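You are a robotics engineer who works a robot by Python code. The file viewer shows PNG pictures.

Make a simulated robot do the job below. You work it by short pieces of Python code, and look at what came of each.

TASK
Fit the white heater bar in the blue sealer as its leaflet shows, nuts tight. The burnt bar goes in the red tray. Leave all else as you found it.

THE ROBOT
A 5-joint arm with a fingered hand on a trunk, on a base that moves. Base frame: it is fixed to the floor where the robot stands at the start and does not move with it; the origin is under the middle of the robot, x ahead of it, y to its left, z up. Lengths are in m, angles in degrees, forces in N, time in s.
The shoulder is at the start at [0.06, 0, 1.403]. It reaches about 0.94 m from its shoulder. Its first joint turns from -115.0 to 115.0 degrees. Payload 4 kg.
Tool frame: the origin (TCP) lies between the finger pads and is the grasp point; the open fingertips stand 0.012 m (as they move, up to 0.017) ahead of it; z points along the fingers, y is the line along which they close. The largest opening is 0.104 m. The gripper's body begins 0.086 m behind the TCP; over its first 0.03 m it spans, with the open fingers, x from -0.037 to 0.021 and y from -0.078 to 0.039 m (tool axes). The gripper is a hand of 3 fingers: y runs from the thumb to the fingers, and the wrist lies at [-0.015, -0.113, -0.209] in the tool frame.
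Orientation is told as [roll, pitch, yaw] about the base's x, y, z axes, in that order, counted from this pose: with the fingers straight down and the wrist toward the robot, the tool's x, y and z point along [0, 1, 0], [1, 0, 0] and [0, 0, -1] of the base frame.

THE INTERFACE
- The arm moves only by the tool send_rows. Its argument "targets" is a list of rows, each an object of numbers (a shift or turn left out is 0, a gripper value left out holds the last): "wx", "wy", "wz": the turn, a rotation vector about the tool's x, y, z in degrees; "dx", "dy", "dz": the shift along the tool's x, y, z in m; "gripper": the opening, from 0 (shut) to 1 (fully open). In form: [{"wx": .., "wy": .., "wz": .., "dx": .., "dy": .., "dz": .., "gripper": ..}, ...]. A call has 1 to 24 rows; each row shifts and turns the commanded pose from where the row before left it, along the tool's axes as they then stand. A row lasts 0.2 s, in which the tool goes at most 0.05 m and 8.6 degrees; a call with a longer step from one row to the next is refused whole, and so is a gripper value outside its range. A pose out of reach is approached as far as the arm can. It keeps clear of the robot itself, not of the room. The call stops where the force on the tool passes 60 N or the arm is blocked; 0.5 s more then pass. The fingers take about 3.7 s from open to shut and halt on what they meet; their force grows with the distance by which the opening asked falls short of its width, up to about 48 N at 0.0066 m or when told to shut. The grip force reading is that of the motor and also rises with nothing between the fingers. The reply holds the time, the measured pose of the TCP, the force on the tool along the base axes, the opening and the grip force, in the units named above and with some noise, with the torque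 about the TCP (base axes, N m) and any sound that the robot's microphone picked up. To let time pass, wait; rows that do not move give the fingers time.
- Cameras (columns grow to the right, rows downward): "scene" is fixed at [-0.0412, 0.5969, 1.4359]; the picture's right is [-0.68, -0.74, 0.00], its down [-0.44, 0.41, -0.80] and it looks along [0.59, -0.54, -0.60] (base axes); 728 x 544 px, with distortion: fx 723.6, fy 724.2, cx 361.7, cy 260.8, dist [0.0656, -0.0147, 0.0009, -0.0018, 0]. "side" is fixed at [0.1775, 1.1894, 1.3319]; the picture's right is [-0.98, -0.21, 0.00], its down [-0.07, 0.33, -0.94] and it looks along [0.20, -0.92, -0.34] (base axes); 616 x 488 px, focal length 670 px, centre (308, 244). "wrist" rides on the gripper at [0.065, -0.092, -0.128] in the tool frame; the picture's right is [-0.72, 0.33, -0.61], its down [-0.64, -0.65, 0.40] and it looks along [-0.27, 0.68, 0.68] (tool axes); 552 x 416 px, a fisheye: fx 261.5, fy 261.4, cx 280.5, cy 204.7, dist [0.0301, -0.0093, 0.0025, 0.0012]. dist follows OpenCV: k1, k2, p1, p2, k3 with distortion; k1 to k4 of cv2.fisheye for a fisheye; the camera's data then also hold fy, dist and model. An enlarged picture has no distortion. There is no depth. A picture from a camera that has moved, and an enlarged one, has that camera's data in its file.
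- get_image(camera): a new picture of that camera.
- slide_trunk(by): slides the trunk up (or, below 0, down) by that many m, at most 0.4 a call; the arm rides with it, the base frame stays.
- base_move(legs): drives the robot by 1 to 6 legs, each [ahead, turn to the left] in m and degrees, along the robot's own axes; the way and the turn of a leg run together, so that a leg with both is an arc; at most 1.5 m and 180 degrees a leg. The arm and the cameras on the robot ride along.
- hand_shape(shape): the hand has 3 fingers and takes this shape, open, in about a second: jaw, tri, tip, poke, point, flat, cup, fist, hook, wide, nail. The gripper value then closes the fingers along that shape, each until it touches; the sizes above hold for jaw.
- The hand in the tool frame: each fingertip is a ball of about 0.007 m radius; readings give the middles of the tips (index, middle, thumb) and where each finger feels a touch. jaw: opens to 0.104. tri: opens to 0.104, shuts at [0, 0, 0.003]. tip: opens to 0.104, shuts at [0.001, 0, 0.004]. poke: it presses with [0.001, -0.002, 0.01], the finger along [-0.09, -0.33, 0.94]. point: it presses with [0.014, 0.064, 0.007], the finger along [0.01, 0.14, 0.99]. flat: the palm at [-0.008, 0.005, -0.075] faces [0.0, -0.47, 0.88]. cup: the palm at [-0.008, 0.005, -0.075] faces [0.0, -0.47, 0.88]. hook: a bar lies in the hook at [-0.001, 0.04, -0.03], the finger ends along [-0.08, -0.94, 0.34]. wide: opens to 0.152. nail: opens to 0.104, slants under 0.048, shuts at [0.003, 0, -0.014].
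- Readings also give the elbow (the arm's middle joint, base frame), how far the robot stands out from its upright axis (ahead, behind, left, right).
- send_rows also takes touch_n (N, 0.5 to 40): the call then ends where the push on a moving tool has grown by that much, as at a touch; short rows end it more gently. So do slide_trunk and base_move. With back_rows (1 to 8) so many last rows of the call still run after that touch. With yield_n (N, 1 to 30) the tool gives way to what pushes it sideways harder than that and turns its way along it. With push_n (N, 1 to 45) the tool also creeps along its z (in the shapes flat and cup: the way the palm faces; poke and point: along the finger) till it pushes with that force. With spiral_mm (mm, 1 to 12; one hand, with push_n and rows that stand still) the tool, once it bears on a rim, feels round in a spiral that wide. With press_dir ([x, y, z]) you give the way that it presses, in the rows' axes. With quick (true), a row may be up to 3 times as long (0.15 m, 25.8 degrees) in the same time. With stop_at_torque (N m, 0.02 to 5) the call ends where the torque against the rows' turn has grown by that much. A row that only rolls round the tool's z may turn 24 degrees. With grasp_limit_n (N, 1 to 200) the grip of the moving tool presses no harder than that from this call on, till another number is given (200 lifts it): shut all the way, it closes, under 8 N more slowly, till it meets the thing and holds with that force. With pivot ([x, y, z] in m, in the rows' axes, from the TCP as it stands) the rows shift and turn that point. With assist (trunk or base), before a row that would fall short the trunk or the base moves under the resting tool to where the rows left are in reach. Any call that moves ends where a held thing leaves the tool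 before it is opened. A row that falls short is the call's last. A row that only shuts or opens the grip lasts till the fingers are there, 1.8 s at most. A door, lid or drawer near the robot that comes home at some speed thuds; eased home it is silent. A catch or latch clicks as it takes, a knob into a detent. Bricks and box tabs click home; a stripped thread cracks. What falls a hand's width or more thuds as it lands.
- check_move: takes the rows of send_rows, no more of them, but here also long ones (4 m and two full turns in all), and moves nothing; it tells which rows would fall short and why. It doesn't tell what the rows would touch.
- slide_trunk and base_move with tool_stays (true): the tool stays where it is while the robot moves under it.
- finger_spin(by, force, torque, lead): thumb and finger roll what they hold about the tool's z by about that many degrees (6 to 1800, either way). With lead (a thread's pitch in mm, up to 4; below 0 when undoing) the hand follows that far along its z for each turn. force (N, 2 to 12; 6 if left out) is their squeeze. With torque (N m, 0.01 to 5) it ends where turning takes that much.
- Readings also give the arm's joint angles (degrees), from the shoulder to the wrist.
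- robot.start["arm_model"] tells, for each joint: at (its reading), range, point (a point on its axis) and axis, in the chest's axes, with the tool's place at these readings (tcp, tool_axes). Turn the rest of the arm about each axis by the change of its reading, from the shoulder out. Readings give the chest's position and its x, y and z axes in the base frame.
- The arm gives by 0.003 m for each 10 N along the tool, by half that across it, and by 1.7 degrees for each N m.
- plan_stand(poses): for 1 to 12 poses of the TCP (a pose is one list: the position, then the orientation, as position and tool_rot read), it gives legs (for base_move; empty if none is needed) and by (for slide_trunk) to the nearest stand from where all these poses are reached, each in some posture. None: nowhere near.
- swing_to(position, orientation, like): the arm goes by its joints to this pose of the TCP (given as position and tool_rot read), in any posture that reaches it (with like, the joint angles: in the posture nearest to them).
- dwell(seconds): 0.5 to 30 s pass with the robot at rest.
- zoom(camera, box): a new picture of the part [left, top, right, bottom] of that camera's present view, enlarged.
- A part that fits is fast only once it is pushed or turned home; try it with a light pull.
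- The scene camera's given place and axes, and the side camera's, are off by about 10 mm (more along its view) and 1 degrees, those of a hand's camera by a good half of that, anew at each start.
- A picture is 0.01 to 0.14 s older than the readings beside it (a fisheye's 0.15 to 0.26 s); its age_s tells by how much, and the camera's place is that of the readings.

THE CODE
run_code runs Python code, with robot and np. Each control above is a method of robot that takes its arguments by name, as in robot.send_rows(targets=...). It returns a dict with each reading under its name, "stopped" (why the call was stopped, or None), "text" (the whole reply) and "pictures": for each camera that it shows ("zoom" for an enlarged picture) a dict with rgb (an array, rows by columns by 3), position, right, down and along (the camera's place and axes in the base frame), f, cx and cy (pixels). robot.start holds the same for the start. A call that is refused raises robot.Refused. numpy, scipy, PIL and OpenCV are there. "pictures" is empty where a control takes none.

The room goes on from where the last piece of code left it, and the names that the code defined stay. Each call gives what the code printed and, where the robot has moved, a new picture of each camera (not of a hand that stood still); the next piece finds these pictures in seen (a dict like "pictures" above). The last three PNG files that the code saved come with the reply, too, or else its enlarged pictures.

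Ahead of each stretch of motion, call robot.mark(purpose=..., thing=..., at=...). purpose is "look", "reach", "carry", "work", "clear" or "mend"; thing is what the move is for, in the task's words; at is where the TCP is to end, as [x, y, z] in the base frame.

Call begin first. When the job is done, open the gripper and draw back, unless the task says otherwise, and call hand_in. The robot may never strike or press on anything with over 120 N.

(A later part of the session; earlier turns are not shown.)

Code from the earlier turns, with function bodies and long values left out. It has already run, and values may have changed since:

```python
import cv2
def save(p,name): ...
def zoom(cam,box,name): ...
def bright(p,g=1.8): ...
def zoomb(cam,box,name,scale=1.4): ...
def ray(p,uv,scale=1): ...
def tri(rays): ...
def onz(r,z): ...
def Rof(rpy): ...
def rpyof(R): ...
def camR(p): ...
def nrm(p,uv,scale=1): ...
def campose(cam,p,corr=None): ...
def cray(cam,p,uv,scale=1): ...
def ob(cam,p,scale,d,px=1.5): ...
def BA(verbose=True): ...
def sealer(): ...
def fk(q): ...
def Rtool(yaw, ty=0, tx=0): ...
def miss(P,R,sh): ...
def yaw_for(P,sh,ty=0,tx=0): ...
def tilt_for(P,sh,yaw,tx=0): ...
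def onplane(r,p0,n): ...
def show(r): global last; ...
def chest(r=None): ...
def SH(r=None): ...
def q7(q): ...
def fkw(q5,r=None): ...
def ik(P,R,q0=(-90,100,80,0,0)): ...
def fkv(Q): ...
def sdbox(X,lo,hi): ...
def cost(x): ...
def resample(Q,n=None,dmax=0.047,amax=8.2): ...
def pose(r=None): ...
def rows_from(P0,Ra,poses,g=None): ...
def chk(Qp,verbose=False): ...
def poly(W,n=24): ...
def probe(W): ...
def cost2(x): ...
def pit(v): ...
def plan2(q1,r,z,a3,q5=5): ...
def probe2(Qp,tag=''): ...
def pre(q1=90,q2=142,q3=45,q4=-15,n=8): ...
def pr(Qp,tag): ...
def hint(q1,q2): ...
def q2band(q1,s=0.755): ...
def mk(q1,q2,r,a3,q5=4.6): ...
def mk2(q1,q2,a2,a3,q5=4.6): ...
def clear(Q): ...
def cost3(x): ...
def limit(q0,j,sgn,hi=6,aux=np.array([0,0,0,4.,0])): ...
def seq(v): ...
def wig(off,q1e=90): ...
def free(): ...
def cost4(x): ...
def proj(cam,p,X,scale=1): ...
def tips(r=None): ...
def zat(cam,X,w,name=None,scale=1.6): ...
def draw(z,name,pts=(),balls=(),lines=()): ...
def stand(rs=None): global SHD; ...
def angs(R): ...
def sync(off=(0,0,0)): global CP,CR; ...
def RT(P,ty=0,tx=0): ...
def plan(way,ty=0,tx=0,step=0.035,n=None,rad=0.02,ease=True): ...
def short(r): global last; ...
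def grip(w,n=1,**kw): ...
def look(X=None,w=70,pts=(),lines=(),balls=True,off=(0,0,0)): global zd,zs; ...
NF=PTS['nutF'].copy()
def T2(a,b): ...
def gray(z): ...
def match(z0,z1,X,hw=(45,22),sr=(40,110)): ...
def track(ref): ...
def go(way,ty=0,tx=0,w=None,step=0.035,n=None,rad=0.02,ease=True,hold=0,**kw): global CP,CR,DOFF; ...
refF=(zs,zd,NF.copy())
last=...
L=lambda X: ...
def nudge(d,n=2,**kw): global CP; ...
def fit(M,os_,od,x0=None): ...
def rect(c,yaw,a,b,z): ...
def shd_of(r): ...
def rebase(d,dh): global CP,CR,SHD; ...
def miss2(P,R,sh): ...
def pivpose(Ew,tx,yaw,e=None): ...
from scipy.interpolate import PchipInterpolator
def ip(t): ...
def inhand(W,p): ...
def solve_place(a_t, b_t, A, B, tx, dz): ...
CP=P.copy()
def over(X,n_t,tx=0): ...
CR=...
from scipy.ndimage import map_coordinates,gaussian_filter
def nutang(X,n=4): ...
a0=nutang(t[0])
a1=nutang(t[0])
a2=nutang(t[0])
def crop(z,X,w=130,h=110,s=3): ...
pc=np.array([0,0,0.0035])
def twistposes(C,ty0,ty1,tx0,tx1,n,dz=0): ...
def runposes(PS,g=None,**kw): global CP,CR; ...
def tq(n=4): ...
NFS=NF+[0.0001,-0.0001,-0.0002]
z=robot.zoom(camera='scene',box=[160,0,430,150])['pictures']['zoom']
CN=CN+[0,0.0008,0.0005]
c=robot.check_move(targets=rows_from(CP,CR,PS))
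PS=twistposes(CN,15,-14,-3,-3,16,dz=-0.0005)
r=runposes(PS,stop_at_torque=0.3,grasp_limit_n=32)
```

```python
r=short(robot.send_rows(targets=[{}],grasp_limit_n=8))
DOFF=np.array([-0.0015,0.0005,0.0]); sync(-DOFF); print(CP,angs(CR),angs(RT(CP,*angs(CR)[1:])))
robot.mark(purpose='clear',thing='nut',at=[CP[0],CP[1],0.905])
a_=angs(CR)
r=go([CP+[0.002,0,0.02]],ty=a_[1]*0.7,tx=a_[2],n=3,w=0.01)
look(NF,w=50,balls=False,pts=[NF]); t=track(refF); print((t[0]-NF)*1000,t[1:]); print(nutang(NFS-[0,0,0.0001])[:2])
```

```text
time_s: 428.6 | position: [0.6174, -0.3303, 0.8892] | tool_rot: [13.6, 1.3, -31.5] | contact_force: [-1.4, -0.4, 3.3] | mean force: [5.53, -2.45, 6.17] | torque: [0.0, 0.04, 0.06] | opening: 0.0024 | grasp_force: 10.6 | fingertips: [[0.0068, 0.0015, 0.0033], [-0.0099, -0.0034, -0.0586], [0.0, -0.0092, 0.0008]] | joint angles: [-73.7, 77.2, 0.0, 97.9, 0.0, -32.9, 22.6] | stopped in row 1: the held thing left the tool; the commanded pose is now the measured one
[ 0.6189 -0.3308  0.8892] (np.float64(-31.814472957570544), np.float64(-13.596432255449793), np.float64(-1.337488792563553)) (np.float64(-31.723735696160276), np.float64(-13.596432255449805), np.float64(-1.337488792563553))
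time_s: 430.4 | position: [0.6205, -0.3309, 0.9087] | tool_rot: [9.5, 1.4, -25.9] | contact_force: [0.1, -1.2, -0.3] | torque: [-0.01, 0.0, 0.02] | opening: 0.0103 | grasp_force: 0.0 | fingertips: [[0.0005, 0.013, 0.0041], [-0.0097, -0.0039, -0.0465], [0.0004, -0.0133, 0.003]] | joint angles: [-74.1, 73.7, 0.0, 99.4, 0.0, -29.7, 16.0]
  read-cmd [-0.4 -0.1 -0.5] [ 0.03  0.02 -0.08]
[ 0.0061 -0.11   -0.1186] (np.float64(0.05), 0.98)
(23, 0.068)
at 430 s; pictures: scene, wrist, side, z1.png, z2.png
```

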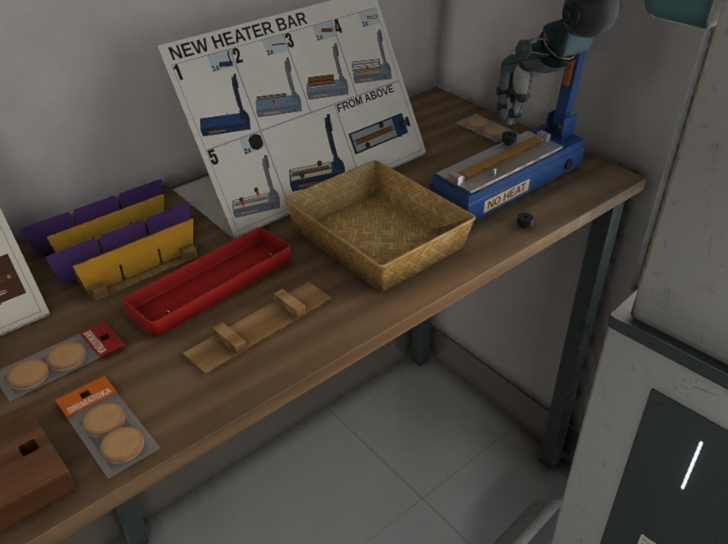

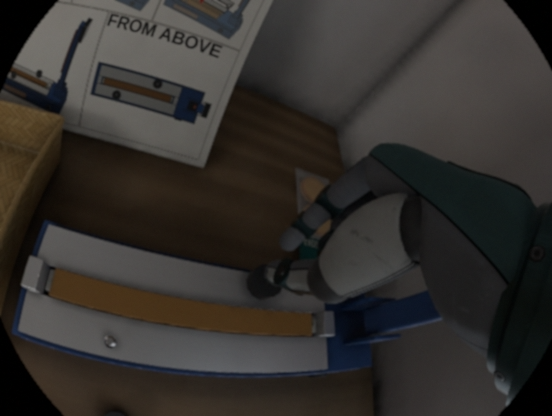

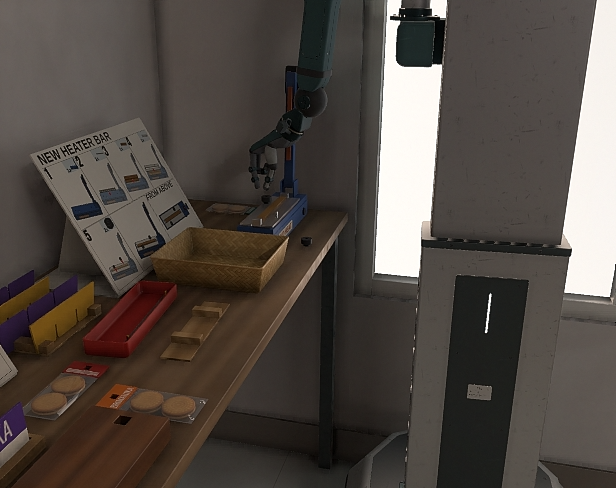

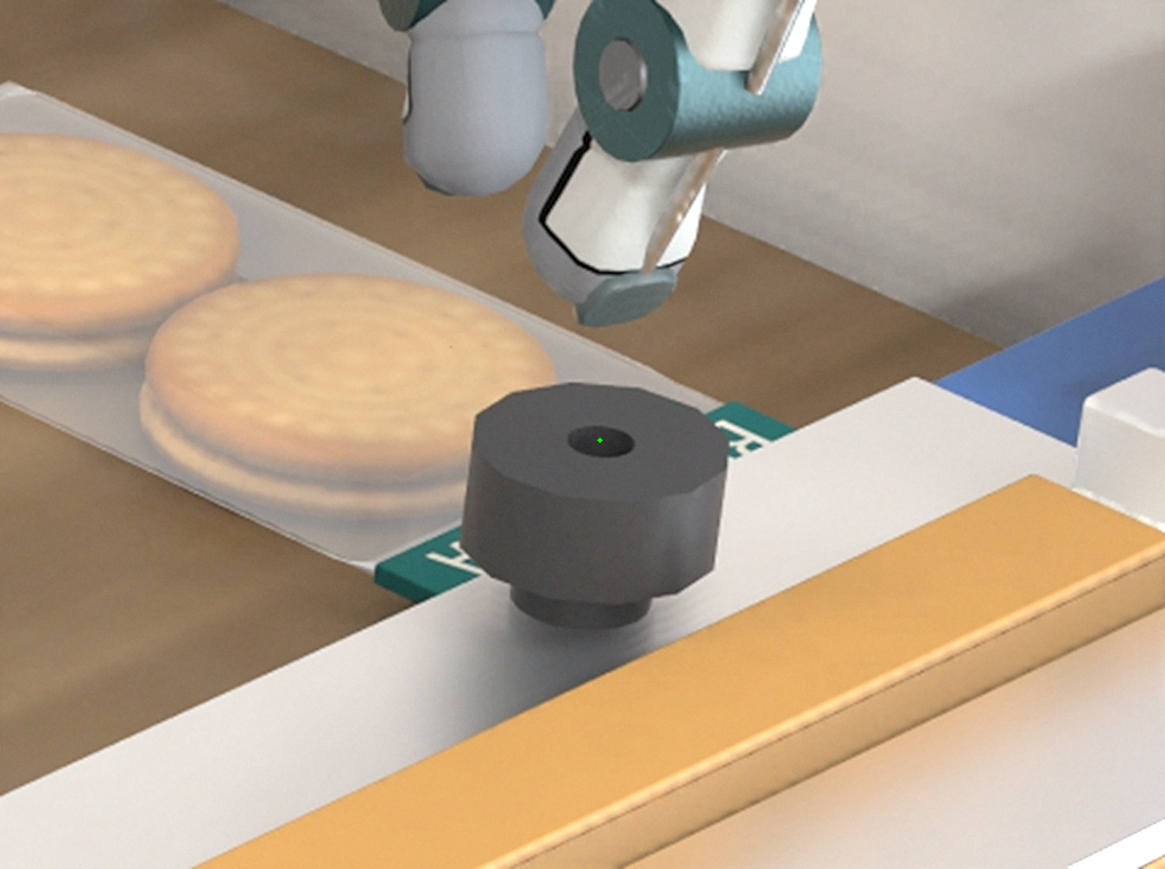

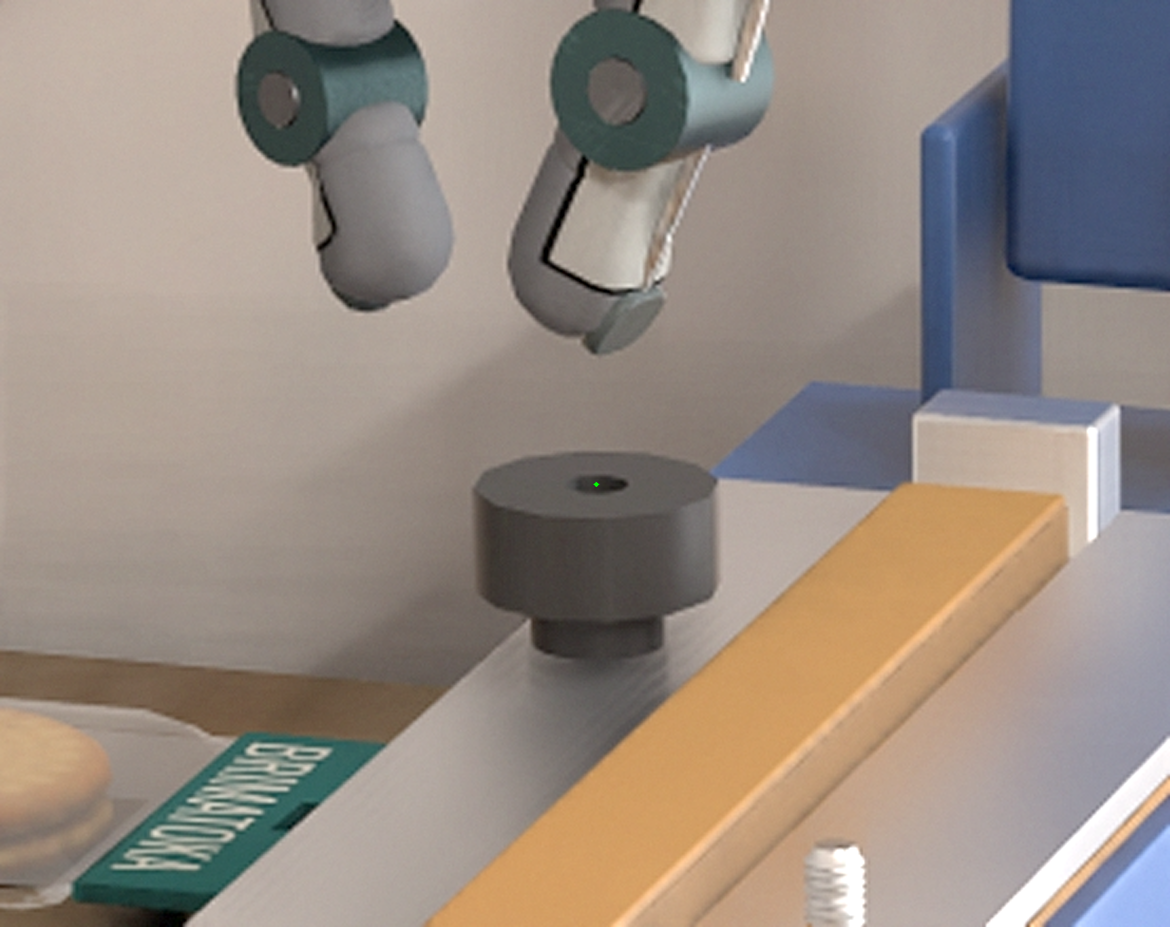

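```python
from scipy.optimize import minimize
def avgzoom(cam,X,w=30,n=6):
    zz=[zat(cam,X-[0,0,0.004],w,scale=1) for _ in range(n)]; z=dict(zz[0]); z['avg']=np.mean([bright(q) for q in zz],0); return z
def edgefit(im,z,X,a0,sh=(0,0),mask=None,ret=False):
    g=gaussian_filter(im.astype(float).mean(2),1.0); cam=z['cam']; o,_=campose(cam,z); az=np.arctan2(*(o-X)[1::-1])
    def model(a,R=0.0125):
        an=np.radians(a+30*np.arange(13)); V=np.c_[R*np.cos(an),R*np.sin(an),0*an]
        return np.concatenate([V[:-1]*(1-u)+V[1:]*u for u in np.linspace(0,1,12,endpoint=False)])
    pts=model(a0); rel=np.degrees(np.angle(np.exp(1j*(np.arctan2(pts[:,1],pts[:,0])-az))))
    out=[]
    for sel,h in ((np.abs(rel)>150,0),((np.abs(rel)>36)&(np.abs(rel)<58),0.0118)):
        if mask is not None: sel=sel&mask(rel)
        dzs=np.arange(-0.0012,0.00121,0.00002); ds=[]
        for p in pts[sel]:
            uv=proj(cam,z,X+p+np.c_[0*dzs,0*dzs,dzs-h],1)+sh; v=map_coordinates(g,uv.T[::-1],order=3)
            gr=np.abs(np.gradient(v)); k=gr.argmax(); w=np.clip(gr-0.5*gr[k],0,None); ds.append((w*dzs).sum()/w.sum())
        out.append((round(np.median(ds)*1000,3),round(np.std(ds)*1000,3)))
    return out
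zA=avgzoom('scene',NFS)
def bgshift(a,b,box):
    l,t_,r_,bt=box; A=a[t_:bt,l:r_].astype(np.float32).mean(2); B=b[t_:bt,l:r_].astype(np.float32).mean(2)
    s,_=cv2.phaseCorrelate(A,B,cv2.createHanningWindow(A.shape[::-1],cv2.CV_32F)); M=np.array([[1,0,round(s[0])],[0,1,round(s[1])]],np.float32)
    _,M=cv2.findTransformECC(a[t_:bt,l:r_].astype(np.float32).mean(2),b[t_:bt,l:r_].astype(np.float32).mean(2),M,cv2.MOTION_TRANSLATION); return M[:,2]
for nm,im,a in (('a0',a0[2],20),('a1',a1[2],14),('a2',a2[2],5),('now',zA['avg'],23)):
    sh=bgshift(zA['avg'],im,(20,250,235,440)); print(nm,sh.round(2),edgefit(im,zA,NF,a,sh))
print('ref',edgefit(bright(refF[0]),refF[0],NF,28),'now50',edgefit(bright(zs),zs,NF,23))
from PIL import Image
cm=np.array(Image.open('cmp.png').convert('RGB')); print(cm.shape)
nowc=crop(zs,NF); nowd=crop(zd,NF)
for nm,im,imd in (('ref',cm[:660,:780],cm[660:,:780]),('t416',cm[:660,780:],cm[660:,780:])):
    print(nm,'bg',bgshift(nowc,im,(0,340,120,480)).round(2),'hole',bgshift(nowc,im,(300,150,480,255)).round(2),'side hole',bgshift(nowd,imd,(320,170,460,225)).round(2))
```

```text
a0 [-0.    0.41] [(np.float64(0.111), np.float64(0.028)), (np.float64(0.519), np.float64(0.22))]
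a1 [0.16 0.73] [(np.float64(0.061), np.float64(0.031)), (np.float64(0.473), np.float64(0.149))]
a2 [0.22 0.46] [(np.float64(-0.014), np.float64(0.032)), (np.float64(0.411), np.float64(0.157))]
now [-0. -0.] [(np.float64(0.018), np.float64(0.057)), (np.float64(0.381), np.float64(0.19))]
ref [(np.float64(0.057), np.float64(0.021)), (np.float64(0.448), np.float64(0.108))] now50 [(np.float64(-0.018), np.float64(0.054)), (np.float64(0.334), np.float64(0.167))]
(1320, 1560, 3)
ref bg [-1.09 -0.48] hole [-0.65 -1.27] side hole [-1.61 -1.01]
t416 bg [0.05 0.01] hole [-0.34  1.65] side hole [-1.73  1.48]
at 430 s; pictures: 1128_zoom.png, 1129_zoom.png, 1130_zoom.png
```

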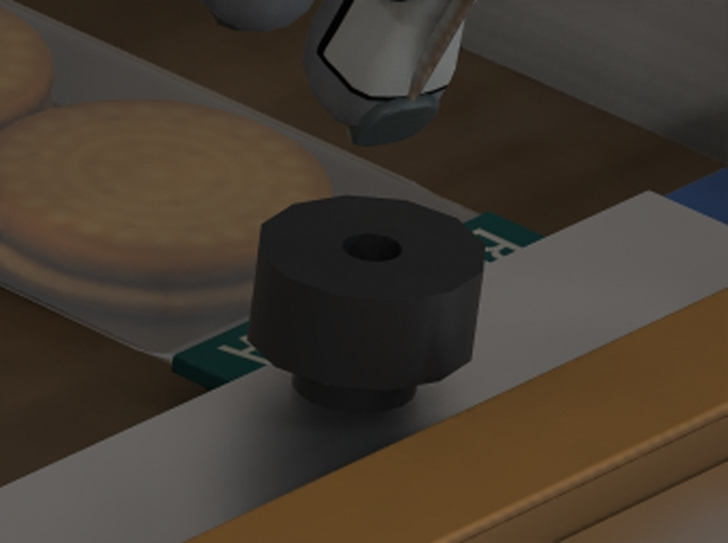

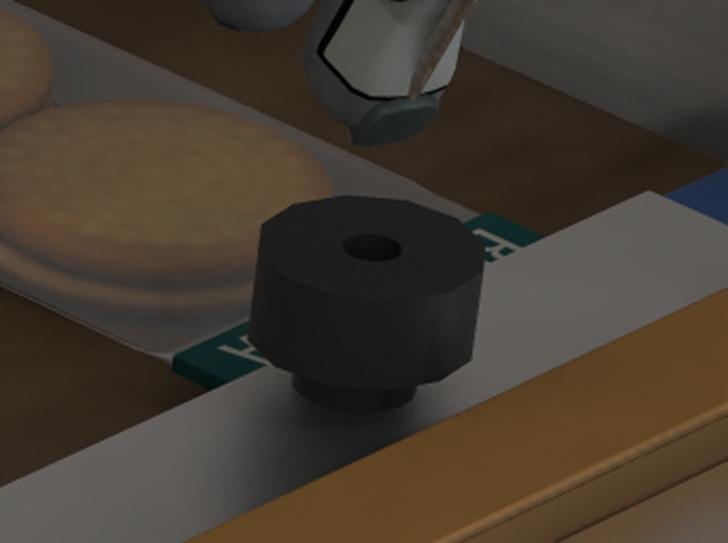

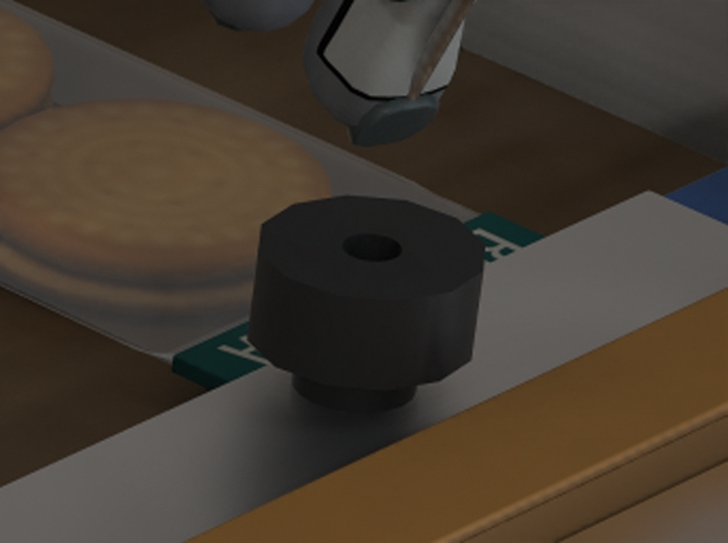

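```python
print(CN)
CH=CN+[-0.0005,0,0.013]
def path_poses(keys,ns):
    # keys: (pinch centre, ty, tx)
    out=[]; K=np.array([np.r_[CP+CR@pc,angs(CR)[1:]]]+[np.r_[c,ty,tx] for c,ty,tx in keys]); T=np.r_[0,np.cumsum(ns)]
    f=PchipInterpolator(T,K)
    for t_ in range(1,T[-1]+1):
        v=f(t_); P=v[:3].copy()
        for _ in range(3): P=v[:3]-RT(P,v[3],v[4])@pc
        out.append((P,RT(P,v[3],v[4])))
    return out
PS=path_poses([(CH,11,-8)],[7])
c=robot.check_move(targets=rows_from(CP,CR,PS)); assert 'every row is in reach' in c['text'],c['text']
robot.mark(purpose='mend',thing='nut',at=(CN+[0,0,0.001]).tolist())
r=runposes(PS,g=0.033)
look(NF+[0,0,0.004],w=50,balls=True,pts=[NF],off=(0.001,0.002,-0.001))
```

```text
[ 0.6103 -0.3292  0.8785]
time_s: 432.2 | position: [0.6099, -0.3292, 0.8956] | tool_rot: [-11.2, 7.9, 6.9] | contact_force: [-0.2, 0.0, -0.2] | torque: [0.01, 0.03, -0.03] | opening: 0.0301 | grasp_force: 0.1 | fingertips: [[-0.0006, 0.0243, 0.0035], [-0.0097, -0.0039, -0.0465], [0.0, -0.0236, 0.0035]] | joint angles: [-76.6, 74.2, 0.0, 95.8, 0.0, -20.8, -22.0]
at 432 s; pictures: scene, wrist, side, z1.png, z2.png
```

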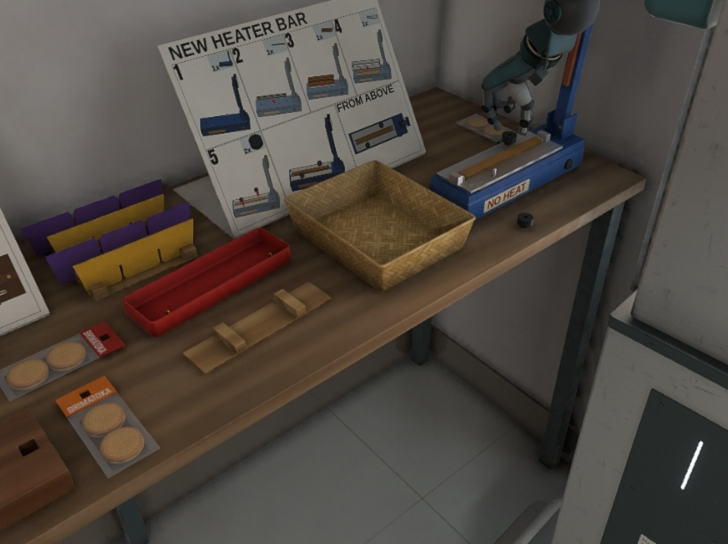

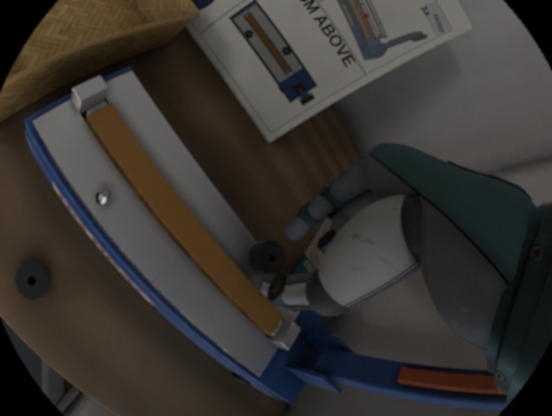

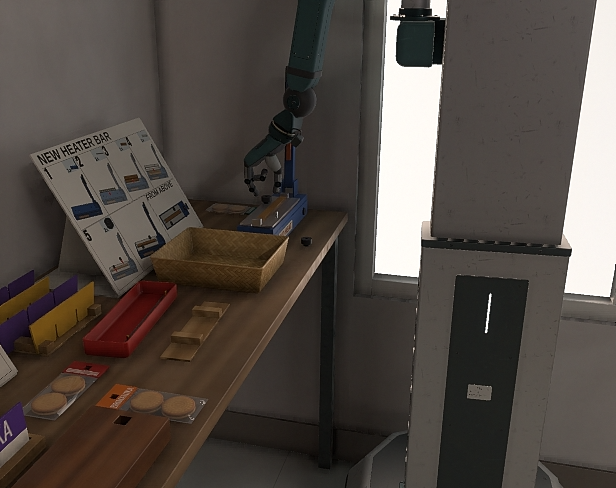

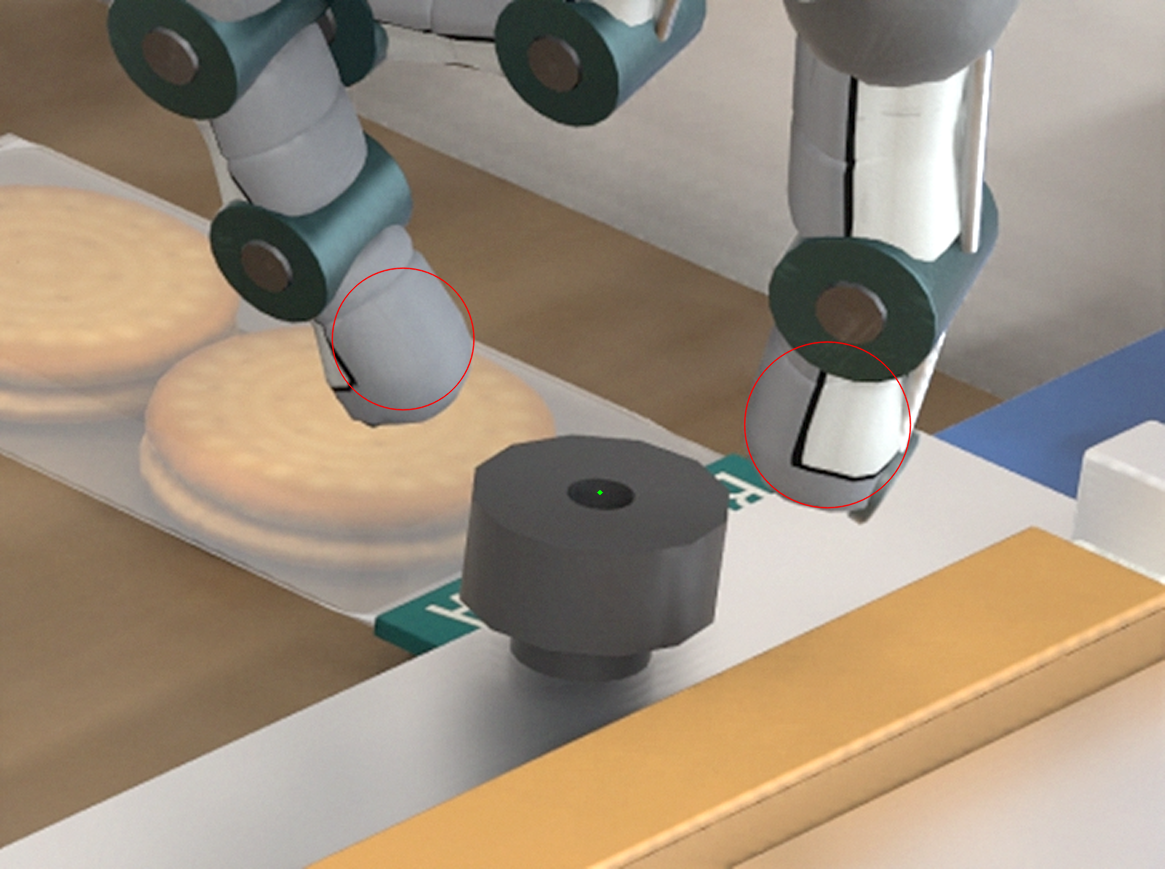

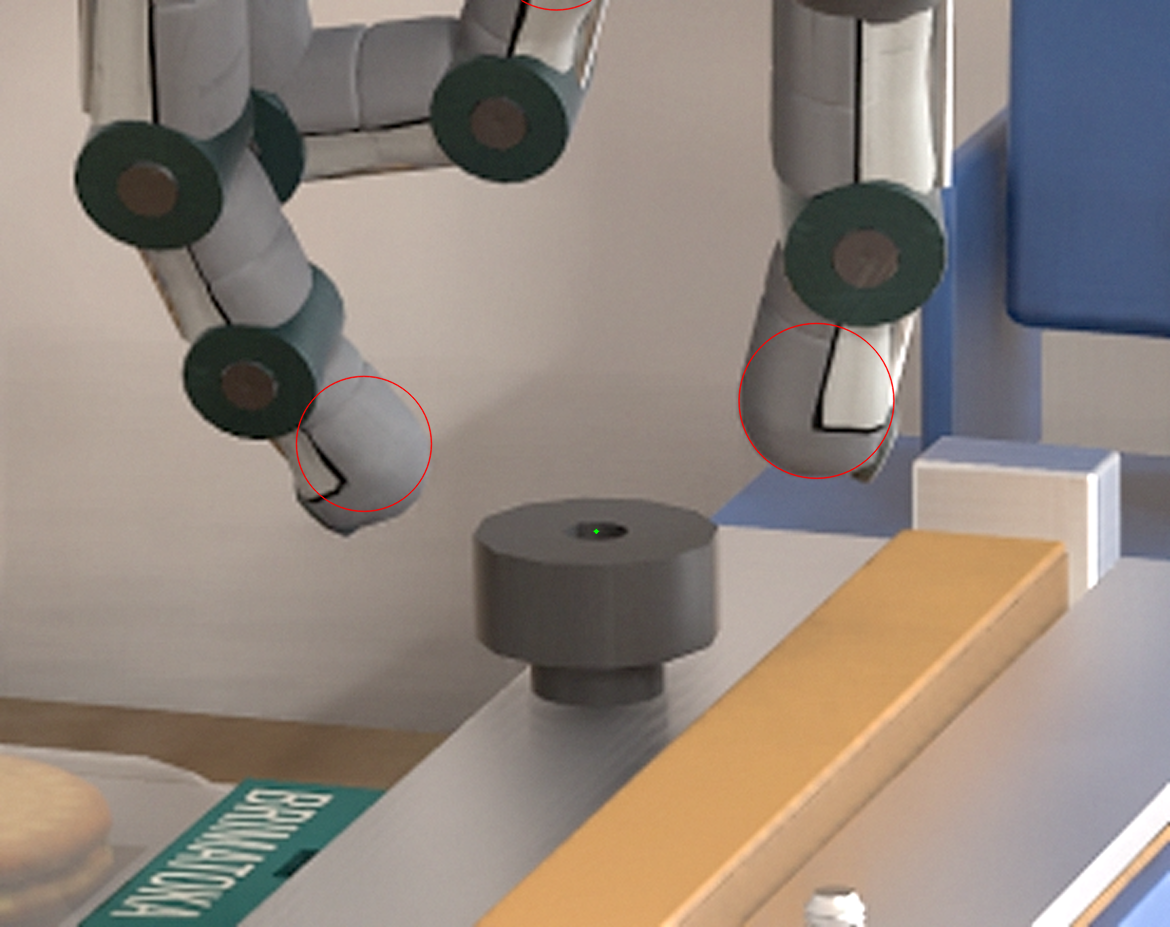

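```python
look(NF+[0,0,0.006],w=50,pts=[NFS],off=(0.001,0.002,-0.001))
print(tips(), last['opening'] if 'opening' in last else last.keys())
print(angs(CR))
```

```text
[[ 0.6335 -0.3276  0.889 ]
 [ 0.6126 -0.3294  0.9432]
 [ 0.5863 -0.3327  0.8954]] 0.0301
(np.float64(8.351905872595786), np.float64(11.000000000000004), np.float64(-8.0))
at 432 s; pictures: z1.png, z2.png
```

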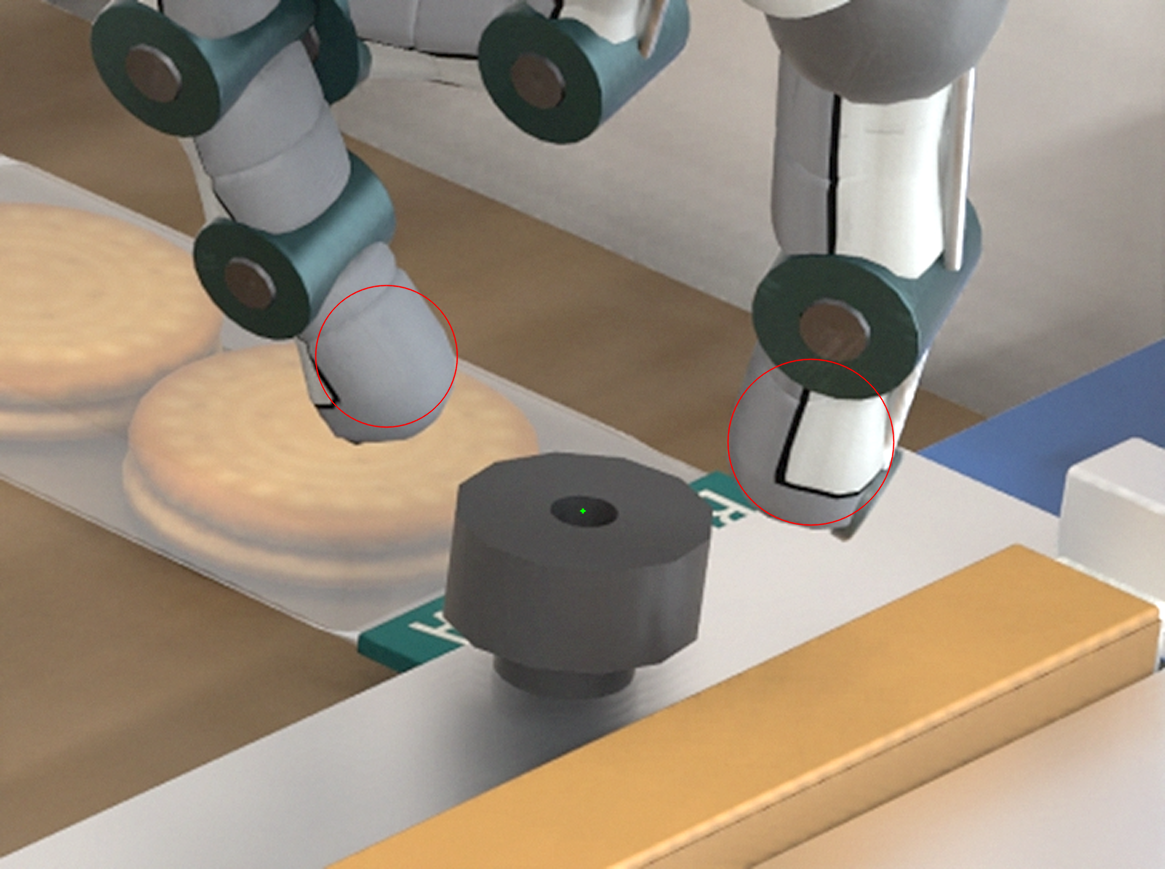

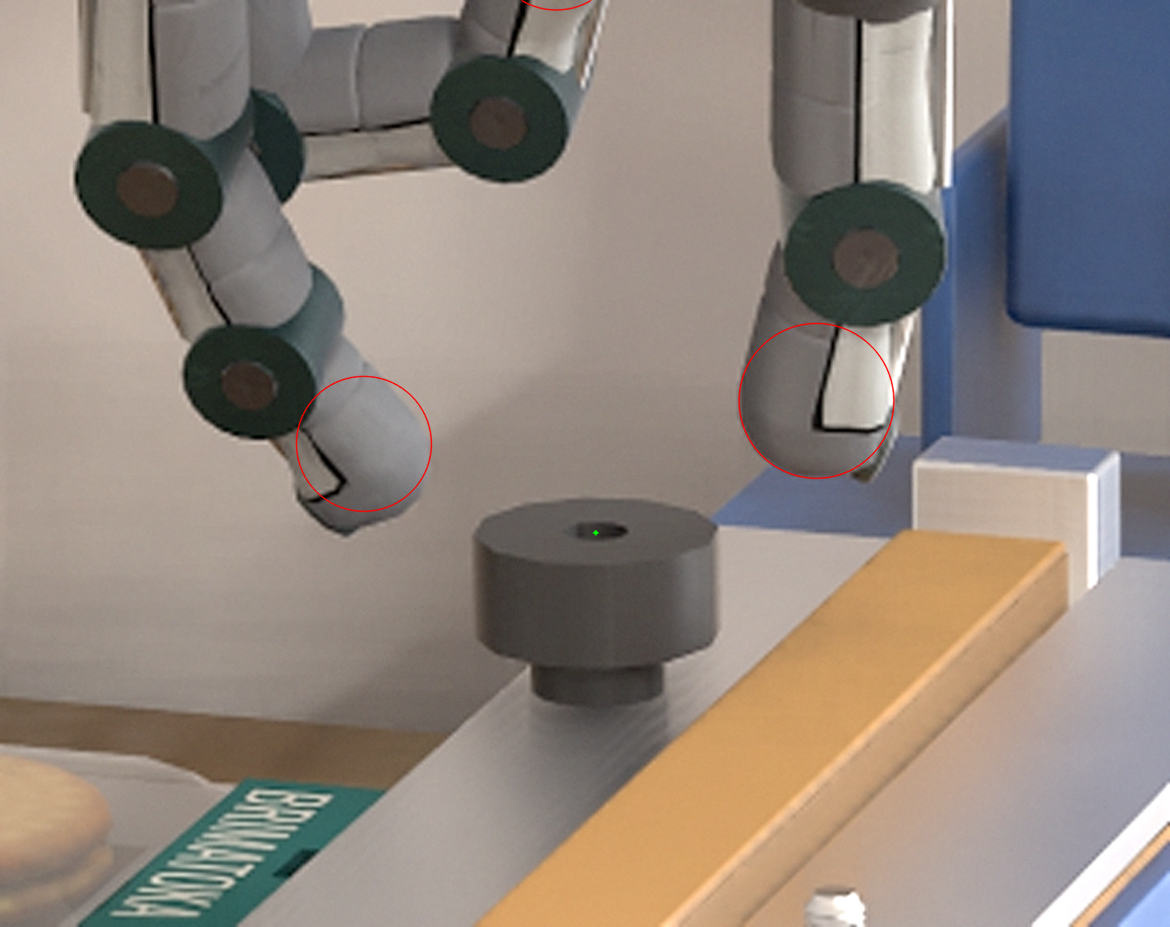

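```python
C1=CH+[0,0,-0.0160]
PS=path_poses([(C1,11,-8)],[6])
robot.mark(purpose='reach',thing='far black thumb nut',at=[float(v) for v in PS[-1][0]])
r=runposes(PS,touch_n=2.0)
print(tips(),r['stopped'])
look(NF,w=50,pts=[NFS],off=(0.001,0.002,-0.001))
```

```text
time_s: 433.9 | position: [0.6084, -0.3287, 0.8793] | tool_rot: [-11.1, 7.8, 6.9] | contact_force: [-0.8, -0.3, 0.6] | torque: [0.01, 0.02, 0.03] | opening: 0.03 | grasp_force: 0.0 | fingertips: [[-0.0006, 0.0243, 0.0035], [-0.0097, -0.0039, -0.0465], [0.0, -0.0236, 0.0035]] | touch: [-, -, [0.0036, -0.028, 0.0116]] | joint angles: [-76.6, 76.8, 0.0, 93.7, 0.0, -21.3, -21.9]
[[ 0.632  -0.3271  0.8727]
 [ 0.611  -0.329   0.9269]
 [ 0.5848 -0.3322  0.8791]] None
at 434 s; pictures: scene, wrist, side, z1.png, z2.png
```

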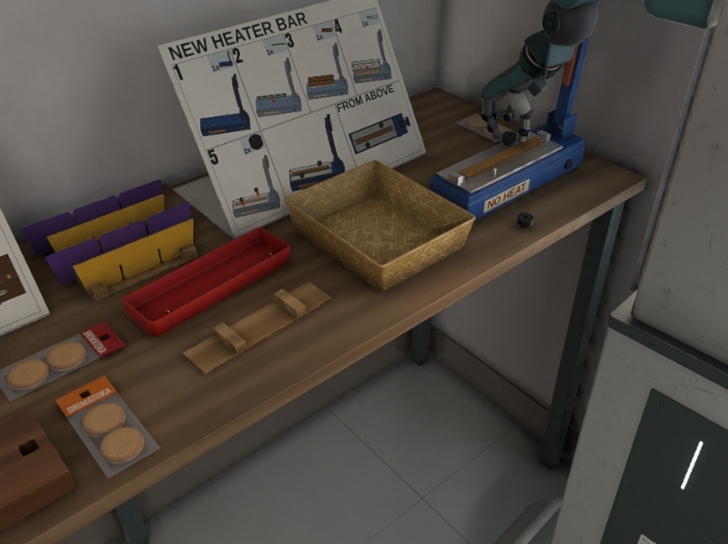

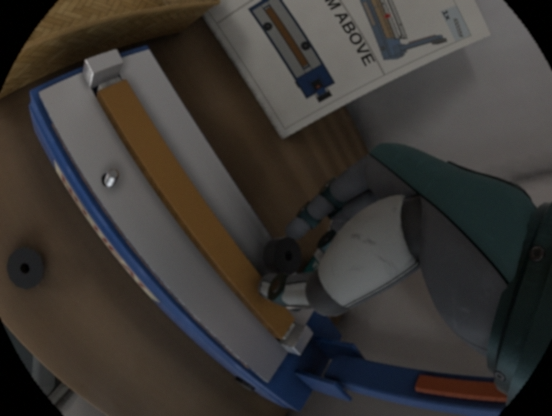

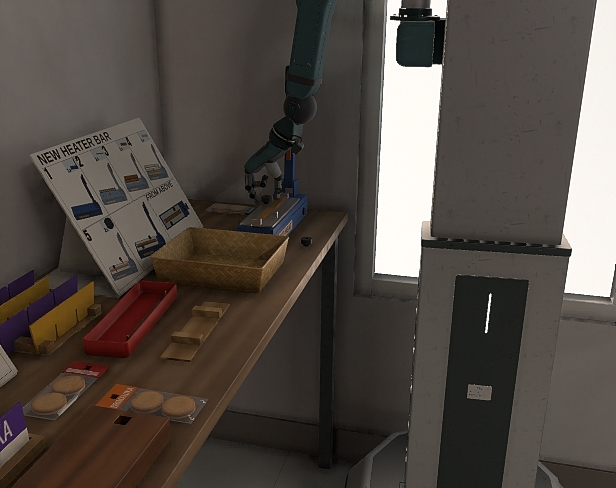

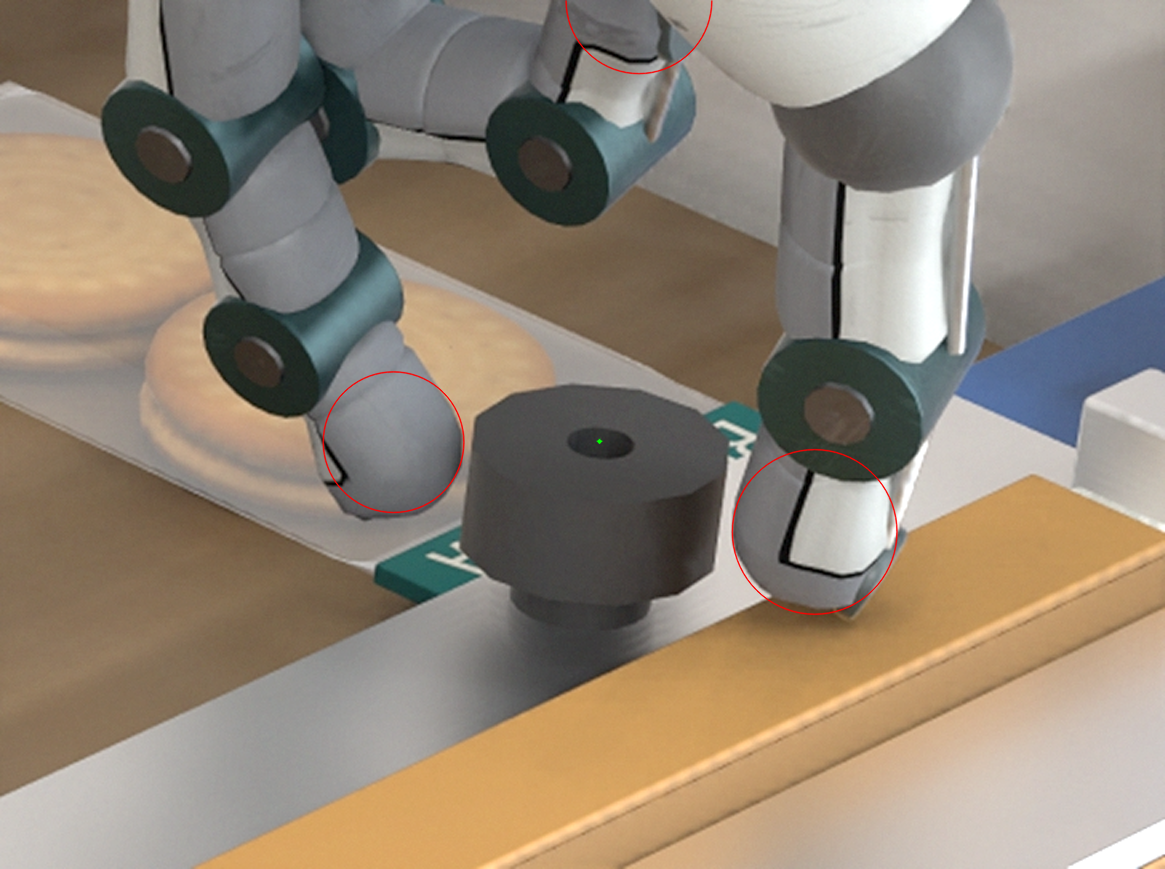

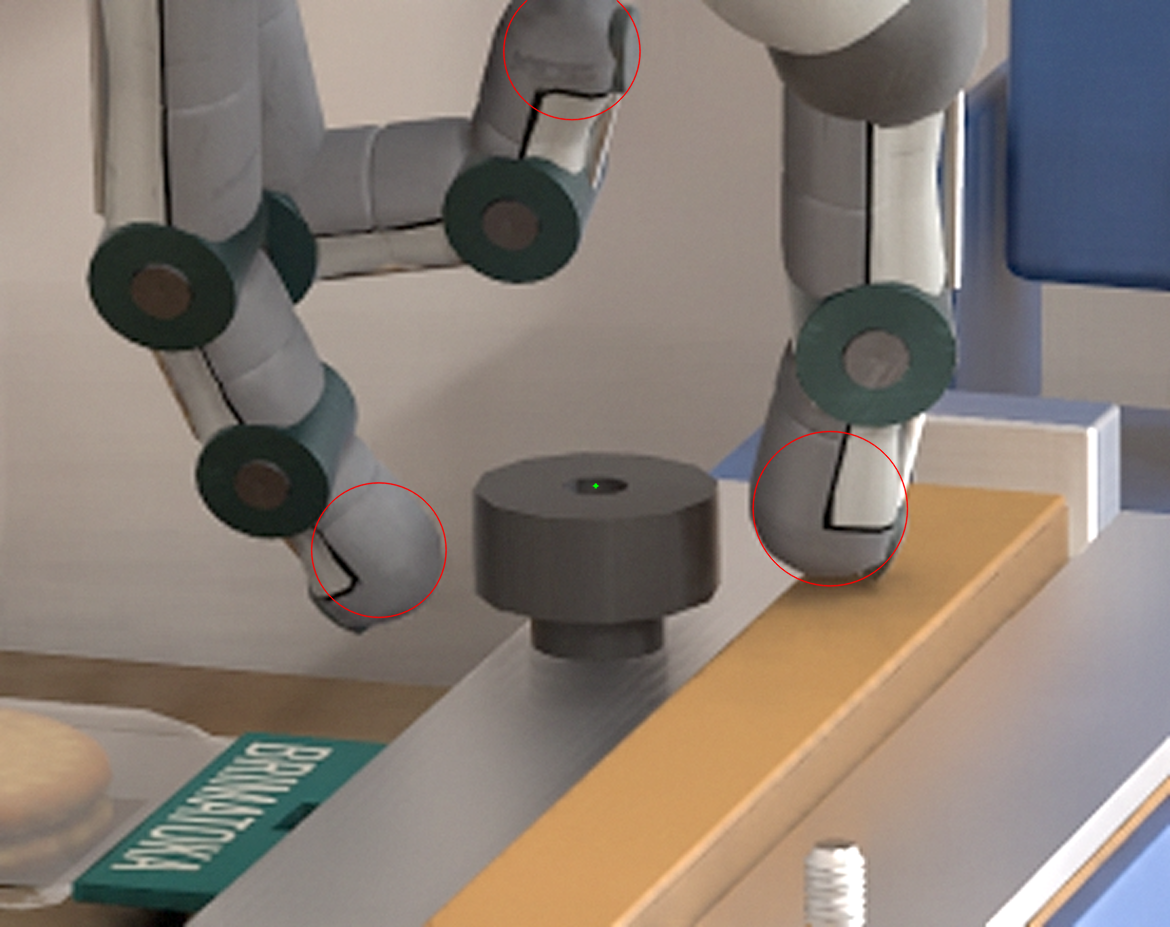

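```python
robot.mark(purpose='work',thing='far black thumb nut',at=[float(v) for v in CP])
r=grip(0.0,grasp_limit_n=25)
print(tips())
C=CP+CR@pc
PS=twistposes(C,11,0,-8,-8,7,dz=-0.001)
r=runposes(PS,stop_at_torque=0.3)
print(tips(),r['stopped'], r['torque'][2]-np.cross(CN-CP,r['contact_force'])[2])
look(NF,w=50,pts=[NFS],off=(0.001,0.002,-0.001))
```

```text
time_s: 435.4 | position: [0.6094, -0.3292, 0.8808] | tool_rot: [-11.2, 7.9, 6.6] | contact_force: [1.1, 0.3, 2.7] | mean force: [0.09, 0.21, 3.25] | torque: [0.0, -0.02, 0.0] | opening: 0.0151 | grasp_force: 25.3 | fingertips: [[-0.0006, 0.016, 0.0046], [-0.0077, -0.0045, -0.052], [-0.0013, -0.0171, 0.0035]] | touch: [[0.0002, 0.013, 0.0053], -, [0.0007, -0.014, 0.0039]] | joint angles: [-76.6, 76.6, 0.0, 93.8, 0.0, -21.3, -21.9]
[[ 0.6247 -0.3289  0.8742]
 [ 0.6118 -0.3264  0.9334]
 [ 0.5924 -0.3331  0.88  ]]
time_s: 437.4 | position: [0.6095, -0.3286, 0.8798] | tool_rot: [0.0, 7.9, -12.2] | contact_force: [0.0, -0.8, 4.1] | torque: [0.0, -0.11, 0.16] | opening: 0.0142 | grasp_force: 24.6 | fingertips: [[0.002, 0.0149, 0.0036], [-0.0079, -0.0017, -0.0587], [-0.0054, -0.0174, 0.0033]] | touch: [[0.0011, 0.0114, 0.0051], -, [-0.0054, -0.013, 0.0032]] | joint angles: [-75.2, 76.8, 0.0, 92.9, 0.0, -18.7, 0.0]
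[[ 0.6239 -0.3297  0.8742]
 [ 0.6141 -0.3377  0.9382]
 [ 0.5911 -0.3301  0.8789]] None 0.16001924926891722
at 437 s; pictures: scene, wrist, side, z1.png, z2.png
```

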